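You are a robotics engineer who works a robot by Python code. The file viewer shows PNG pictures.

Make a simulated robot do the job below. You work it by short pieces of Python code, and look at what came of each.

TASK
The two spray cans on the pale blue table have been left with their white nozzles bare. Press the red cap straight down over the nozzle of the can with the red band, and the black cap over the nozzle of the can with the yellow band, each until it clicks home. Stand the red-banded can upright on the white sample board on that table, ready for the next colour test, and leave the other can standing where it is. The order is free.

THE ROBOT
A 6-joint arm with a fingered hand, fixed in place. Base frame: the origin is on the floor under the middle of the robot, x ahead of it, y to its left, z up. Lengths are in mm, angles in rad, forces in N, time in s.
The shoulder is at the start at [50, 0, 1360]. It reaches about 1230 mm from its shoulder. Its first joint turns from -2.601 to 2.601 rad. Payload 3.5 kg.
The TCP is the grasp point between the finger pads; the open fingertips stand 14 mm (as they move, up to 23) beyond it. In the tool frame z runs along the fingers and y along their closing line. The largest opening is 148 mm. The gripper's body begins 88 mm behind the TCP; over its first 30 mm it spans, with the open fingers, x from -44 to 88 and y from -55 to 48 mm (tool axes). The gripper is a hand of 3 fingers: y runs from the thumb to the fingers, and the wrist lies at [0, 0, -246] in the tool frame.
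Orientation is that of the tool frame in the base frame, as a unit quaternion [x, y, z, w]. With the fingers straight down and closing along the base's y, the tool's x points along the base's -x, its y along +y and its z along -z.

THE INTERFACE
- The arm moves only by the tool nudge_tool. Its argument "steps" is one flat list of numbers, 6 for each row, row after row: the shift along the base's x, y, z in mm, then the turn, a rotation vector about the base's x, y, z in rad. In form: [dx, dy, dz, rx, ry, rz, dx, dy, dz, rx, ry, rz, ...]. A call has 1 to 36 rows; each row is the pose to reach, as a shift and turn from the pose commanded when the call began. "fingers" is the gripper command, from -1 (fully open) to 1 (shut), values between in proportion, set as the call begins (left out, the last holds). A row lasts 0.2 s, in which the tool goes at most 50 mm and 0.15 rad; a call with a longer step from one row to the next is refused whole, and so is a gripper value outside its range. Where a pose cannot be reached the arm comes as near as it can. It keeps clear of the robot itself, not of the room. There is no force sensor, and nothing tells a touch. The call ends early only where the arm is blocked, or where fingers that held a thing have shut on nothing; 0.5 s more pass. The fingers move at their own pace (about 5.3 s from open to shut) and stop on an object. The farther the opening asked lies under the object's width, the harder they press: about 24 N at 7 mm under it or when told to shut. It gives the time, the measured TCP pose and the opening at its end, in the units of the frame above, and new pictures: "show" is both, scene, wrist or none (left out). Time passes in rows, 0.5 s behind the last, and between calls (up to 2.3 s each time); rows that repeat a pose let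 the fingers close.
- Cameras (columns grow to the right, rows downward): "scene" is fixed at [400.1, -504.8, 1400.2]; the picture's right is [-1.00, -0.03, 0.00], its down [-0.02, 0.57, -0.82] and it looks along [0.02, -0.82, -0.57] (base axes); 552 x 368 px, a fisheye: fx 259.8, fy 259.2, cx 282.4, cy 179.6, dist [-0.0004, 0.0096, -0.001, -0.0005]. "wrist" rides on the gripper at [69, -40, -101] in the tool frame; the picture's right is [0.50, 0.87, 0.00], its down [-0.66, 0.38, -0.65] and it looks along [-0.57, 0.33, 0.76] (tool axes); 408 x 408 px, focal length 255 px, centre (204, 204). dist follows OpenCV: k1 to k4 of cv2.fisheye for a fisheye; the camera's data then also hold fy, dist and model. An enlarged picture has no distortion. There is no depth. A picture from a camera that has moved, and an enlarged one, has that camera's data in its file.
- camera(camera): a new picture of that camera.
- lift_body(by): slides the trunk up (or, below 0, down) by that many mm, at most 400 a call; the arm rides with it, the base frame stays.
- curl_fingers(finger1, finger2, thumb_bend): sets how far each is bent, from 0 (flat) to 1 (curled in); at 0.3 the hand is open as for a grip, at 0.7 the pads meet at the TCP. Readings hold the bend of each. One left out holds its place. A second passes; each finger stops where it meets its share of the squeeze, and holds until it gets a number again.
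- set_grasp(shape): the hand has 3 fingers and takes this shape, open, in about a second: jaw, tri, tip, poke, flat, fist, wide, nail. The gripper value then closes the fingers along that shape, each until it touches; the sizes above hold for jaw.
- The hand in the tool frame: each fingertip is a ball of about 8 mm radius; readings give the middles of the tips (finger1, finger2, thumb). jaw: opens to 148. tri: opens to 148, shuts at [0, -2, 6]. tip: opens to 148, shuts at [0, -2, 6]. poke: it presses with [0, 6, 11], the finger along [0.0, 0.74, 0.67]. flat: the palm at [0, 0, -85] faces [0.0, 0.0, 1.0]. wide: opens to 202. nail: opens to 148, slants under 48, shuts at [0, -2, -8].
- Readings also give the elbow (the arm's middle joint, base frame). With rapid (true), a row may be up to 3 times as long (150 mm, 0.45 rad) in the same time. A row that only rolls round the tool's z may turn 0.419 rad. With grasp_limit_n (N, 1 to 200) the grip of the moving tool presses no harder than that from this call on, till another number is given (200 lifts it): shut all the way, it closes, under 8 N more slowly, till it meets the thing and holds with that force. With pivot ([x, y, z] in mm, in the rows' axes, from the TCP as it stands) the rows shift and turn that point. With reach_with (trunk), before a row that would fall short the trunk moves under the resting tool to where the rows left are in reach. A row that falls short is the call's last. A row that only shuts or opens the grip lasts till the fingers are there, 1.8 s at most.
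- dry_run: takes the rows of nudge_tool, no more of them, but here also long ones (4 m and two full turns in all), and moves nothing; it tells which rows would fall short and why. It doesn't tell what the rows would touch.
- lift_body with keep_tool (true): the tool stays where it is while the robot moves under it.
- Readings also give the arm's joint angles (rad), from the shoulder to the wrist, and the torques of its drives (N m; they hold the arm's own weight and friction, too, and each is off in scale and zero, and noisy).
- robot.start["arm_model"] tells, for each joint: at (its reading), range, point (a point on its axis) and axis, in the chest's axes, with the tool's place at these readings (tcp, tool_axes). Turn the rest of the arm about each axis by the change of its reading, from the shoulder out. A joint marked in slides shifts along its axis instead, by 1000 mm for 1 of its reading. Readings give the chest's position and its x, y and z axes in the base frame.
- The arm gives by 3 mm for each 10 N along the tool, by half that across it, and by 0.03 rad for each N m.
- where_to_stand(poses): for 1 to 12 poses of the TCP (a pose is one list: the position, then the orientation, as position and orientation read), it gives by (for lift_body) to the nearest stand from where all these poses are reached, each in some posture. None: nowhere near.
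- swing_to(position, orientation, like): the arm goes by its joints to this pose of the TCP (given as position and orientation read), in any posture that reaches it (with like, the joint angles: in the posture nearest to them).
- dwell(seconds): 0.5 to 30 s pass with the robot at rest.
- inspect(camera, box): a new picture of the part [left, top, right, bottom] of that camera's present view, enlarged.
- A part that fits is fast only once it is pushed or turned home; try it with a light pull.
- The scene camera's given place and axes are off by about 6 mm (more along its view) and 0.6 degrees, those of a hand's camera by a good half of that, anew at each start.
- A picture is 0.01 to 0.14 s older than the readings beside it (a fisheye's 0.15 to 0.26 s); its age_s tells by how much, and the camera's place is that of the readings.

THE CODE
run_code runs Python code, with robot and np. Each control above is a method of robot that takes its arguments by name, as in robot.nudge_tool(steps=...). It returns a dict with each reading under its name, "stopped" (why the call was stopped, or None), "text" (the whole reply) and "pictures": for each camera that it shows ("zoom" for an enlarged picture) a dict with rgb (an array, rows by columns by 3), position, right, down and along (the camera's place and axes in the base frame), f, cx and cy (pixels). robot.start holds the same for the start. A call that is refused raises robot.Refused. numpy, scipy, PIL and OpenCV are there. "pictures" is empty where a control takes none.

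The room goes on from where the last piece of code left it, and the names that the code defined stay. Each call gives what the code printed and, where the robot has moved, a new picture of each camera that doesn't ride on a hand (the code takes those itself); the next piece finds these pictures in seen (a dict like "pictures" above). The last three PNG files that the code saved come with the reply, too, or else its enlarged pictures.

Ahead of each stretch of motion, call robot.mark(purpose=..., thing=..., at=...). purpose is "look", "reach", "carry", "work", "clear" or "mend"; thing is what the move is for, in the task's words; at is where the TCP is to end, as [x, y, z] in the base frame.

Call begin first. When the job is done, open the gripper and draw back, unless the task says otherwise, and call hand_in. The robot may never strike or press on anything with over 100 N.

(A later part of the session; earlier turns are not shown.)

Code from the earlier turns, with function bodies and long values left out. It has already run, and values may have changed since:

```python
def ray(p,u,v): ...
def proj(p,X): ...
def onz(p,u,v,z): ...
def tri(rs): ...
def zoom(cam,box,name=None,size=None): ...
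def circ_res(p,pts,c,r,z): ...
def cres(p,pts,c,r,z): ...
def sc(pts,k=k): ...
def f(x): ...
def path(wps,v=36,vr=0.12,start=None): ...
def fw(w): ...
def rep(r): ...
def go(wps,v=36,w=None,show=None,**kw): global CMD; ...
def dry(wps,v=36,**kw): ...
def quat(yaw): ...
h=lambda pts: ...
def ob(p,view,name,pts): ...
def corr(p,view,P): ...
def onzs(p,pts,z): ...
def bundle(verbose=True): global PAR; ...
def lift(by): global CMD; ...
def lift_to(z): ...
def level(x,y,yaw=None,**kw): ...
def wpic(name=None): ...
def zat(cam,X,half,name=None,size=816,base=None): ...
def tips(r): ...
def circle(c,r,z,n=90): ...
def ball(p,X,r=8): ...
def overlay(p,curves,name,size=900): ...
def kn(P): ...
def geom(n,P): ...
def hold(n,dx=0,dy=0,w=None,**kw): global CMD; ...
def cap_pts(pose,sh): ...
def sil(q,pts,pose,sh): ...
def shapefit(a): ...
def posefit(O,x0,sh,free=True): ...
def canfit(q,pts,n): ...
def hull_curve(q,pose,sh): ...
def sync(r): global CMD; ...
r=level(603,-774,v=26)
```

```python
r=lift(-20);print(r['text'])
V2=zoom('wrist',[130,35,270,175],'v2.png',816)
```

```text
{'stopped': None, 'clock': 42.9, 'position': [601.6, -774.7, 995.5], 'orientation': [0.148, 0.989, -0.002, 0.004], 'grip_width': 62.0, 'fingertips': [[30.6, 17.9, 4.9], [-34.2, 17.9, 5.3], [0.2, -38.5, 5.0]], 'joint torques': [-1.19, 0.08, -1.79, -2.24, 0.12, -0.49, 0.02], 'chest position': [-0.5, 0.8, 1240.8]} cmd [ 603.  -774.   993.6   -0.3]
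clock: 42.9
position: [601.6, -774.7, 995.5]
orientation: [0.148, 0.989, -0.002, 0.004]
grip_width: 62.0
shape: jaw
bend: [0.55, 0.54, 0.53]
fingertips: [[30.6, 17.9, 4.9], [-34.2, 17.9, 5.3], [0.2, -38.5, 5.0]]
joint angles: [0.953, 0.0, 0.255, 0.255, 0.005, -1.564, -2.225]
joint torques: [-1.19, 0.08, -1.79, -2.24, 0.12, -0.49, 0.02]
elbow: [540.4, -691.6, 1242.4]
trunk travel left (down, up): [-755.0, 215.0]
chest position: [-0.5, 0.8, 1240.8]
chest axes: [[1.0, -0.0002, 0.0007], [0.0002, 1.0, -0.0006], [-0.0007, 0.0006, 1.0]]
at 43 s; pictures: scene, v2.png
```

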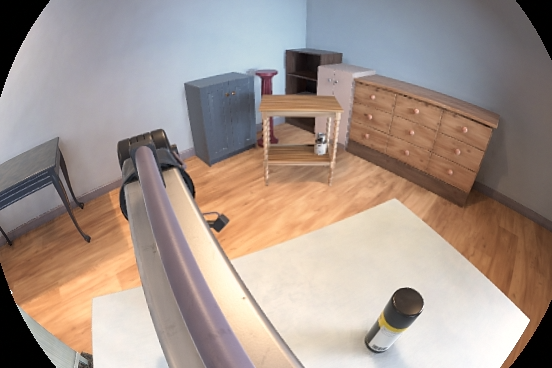

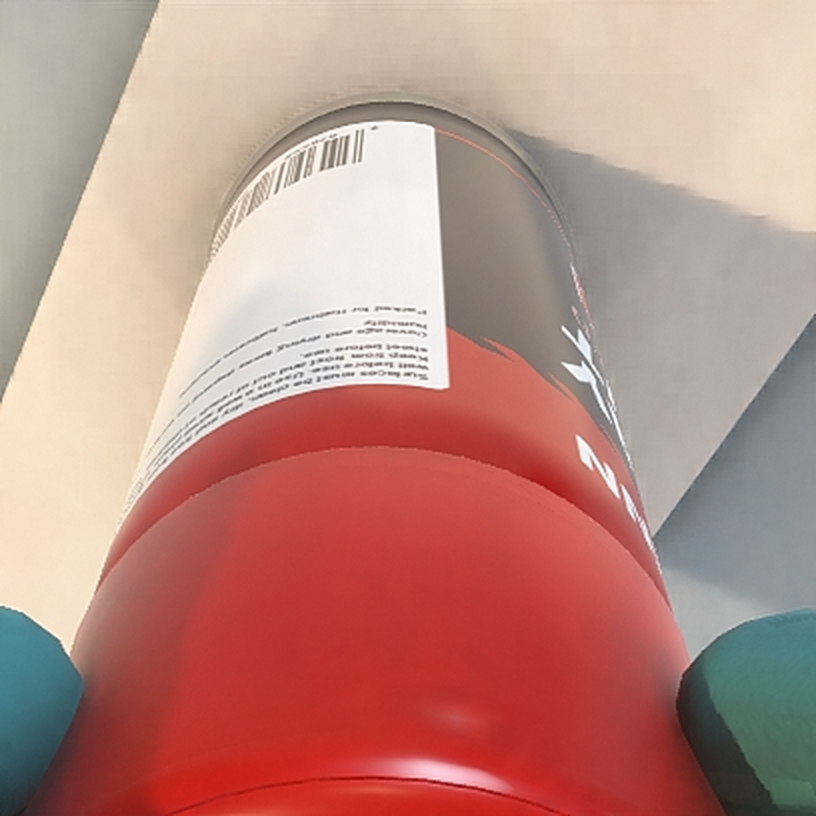

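```python
robot.mark(purpose='clear',thing='red-banded can',at=[603,-774,1045])
r=hold(1,w=100)
assert r['grip_width']>85
r=lift_to(1045)
X1=wpic('x1.png')
if r['stopped'] is None and r['position'][2]>1040:
    robot.mark(purpose='clear',thing='red-banded can',at=[320,-540,1045])
    r=level(320,-540,v=44,w=148)
X2=zat('scene',[603,-774,900],55,'x2.png',900)
X3=zat('scene',[192,-707,910],42,'x3.png',900)
```

```text
{'stopped': None, 'clock': 44.6, 'position': [603.0, -774.3, 993.9], 'orientation': [0.148, 0.989, -0.001, 0.004], 'grip_width': 98.1, 'fingertips': [[50.1, 29.0, 6.4], [-50.3, 29.8, 6.8], [0.0, -58.1, 6.5]], 'joint torques': [0.21, 0.08, 0.12, 0.0, -0.03, 0.03, 0.0], 'chest position': [-1.0, -0.5, 1238.7]} cmd [ 603.  -774.   993.6   -0.3]
{'stopped': None, 'clock': 45.8, 'position': [603.0, -773.3, 1045.1], 'orientation': [0.148, 0.989, -0.001, 0.004], 'grip_width': 98.2, 'fingertips': [[50.1, 29.0, 6.4], [-50.3, 29.8, 6.8], [0.0, -58.1, 6.5]], 'joint torques': [0.17, 0.09, 0.14, 0.03, -0.01, 0.01, 0.0], 'chest position': [-0.6, -0.3, 1291.0]} cmd [ 603.  -774.  1045.    -0.3]
{'stopped': None, 'clock': 48.2, 'position': [319.4, -541.6, 1045.3], 'orientation': [0.148, 0.989, -0.001, 0.005], 'grip_width': 148.1, 'fingertips': [[71.0, 41.2, 6.2], [-70.7, 40.9, 6.2], [-0.7, -82.1, 6.6]], 'joint torques': [-0.39, 0.09, 0.3, 0.23, -0.09, -0.06, 0.06], 'chest position': [-0.7, -0.1, 1290.9]} cmd [ 320.  -540.  1045.    -0.3]
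at 48 s; pictures: scene, x1.png, x2.png, x3.png
```

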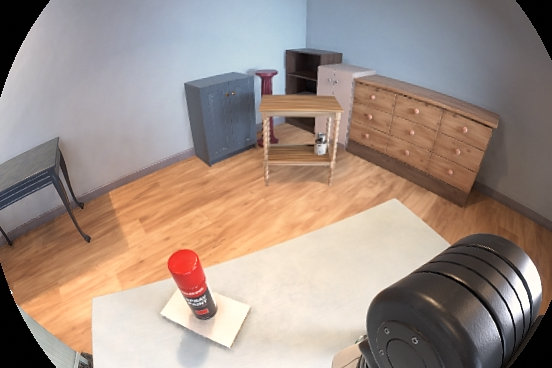

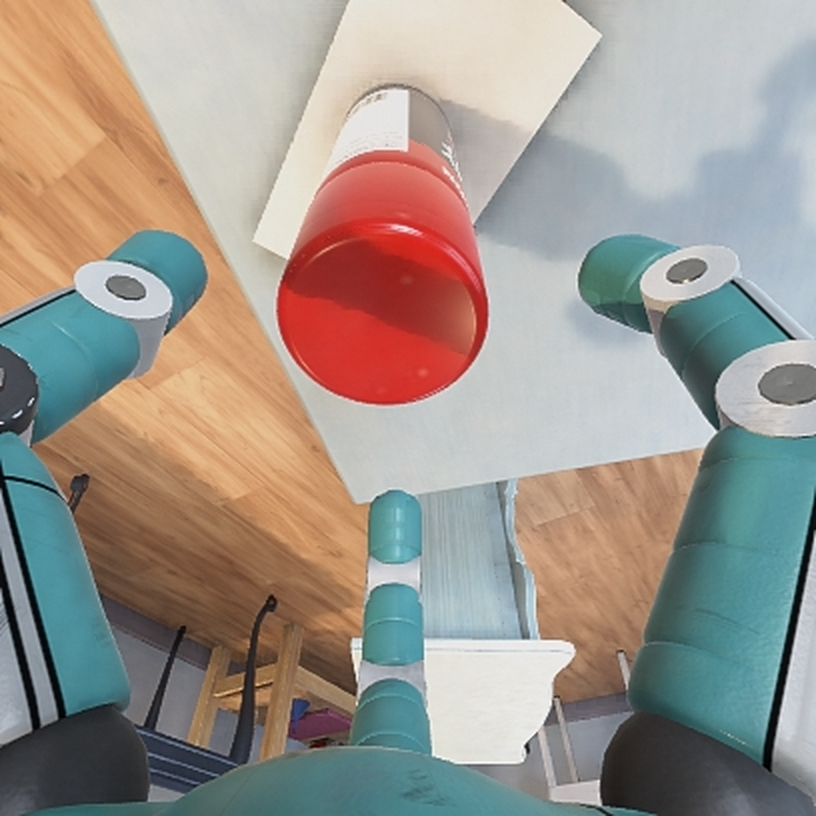

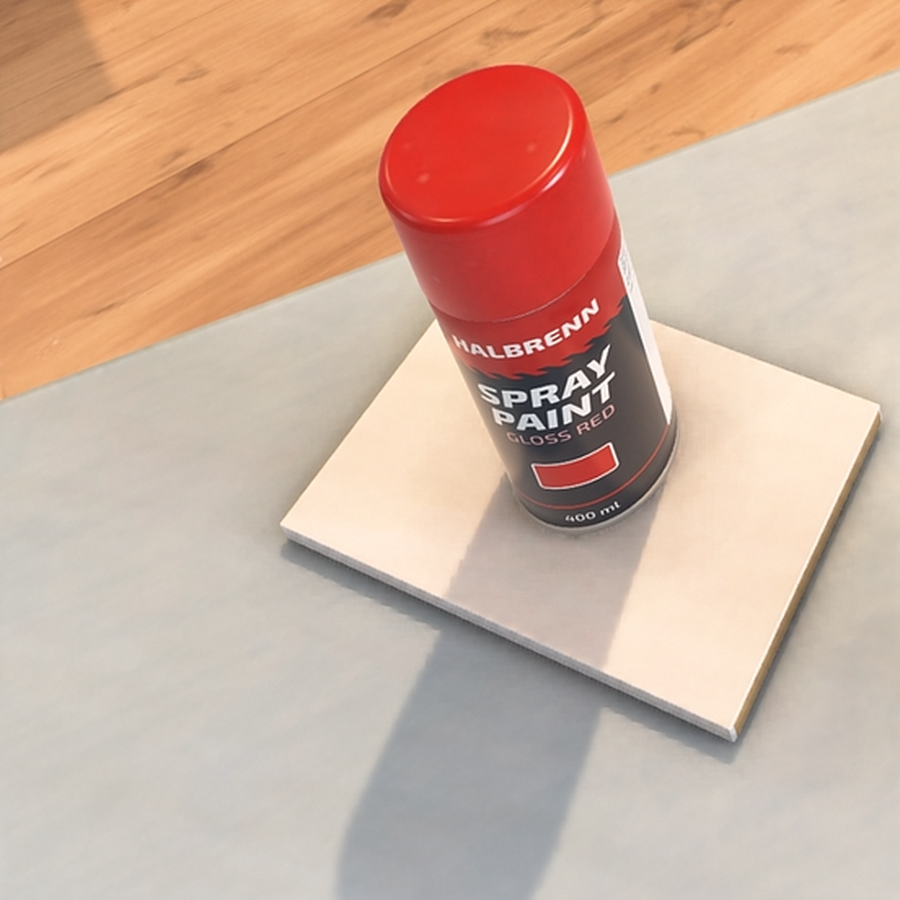

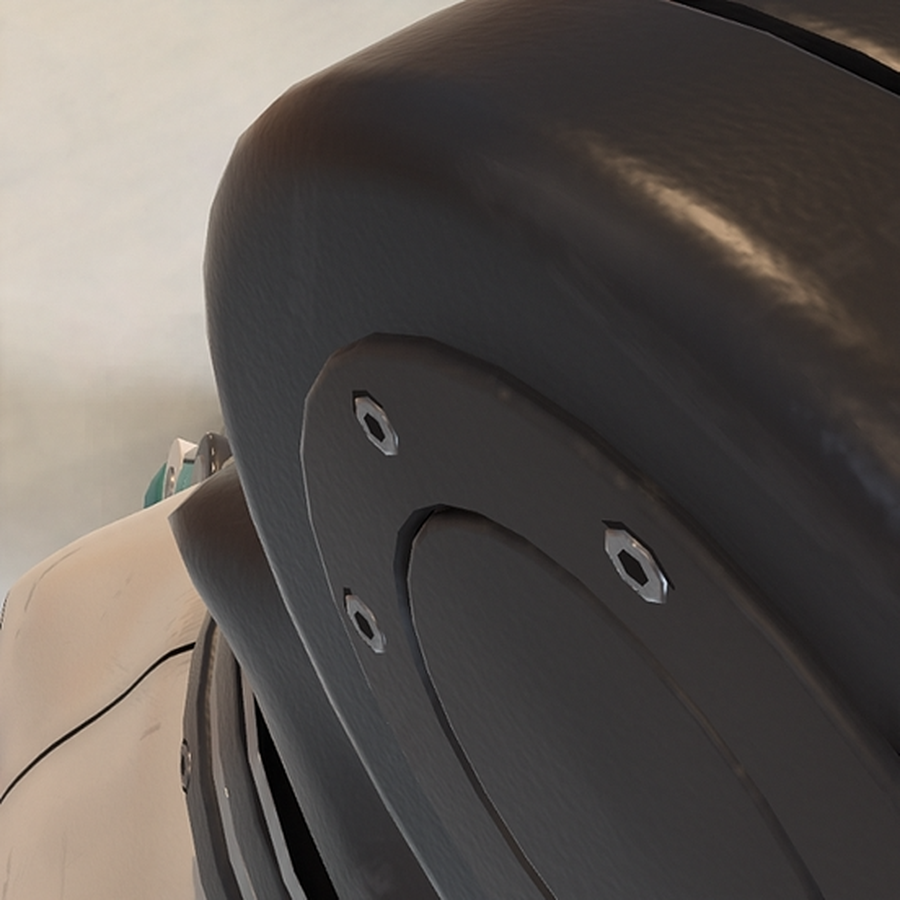

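Request:
hand_in()

```text
Handed in.
```

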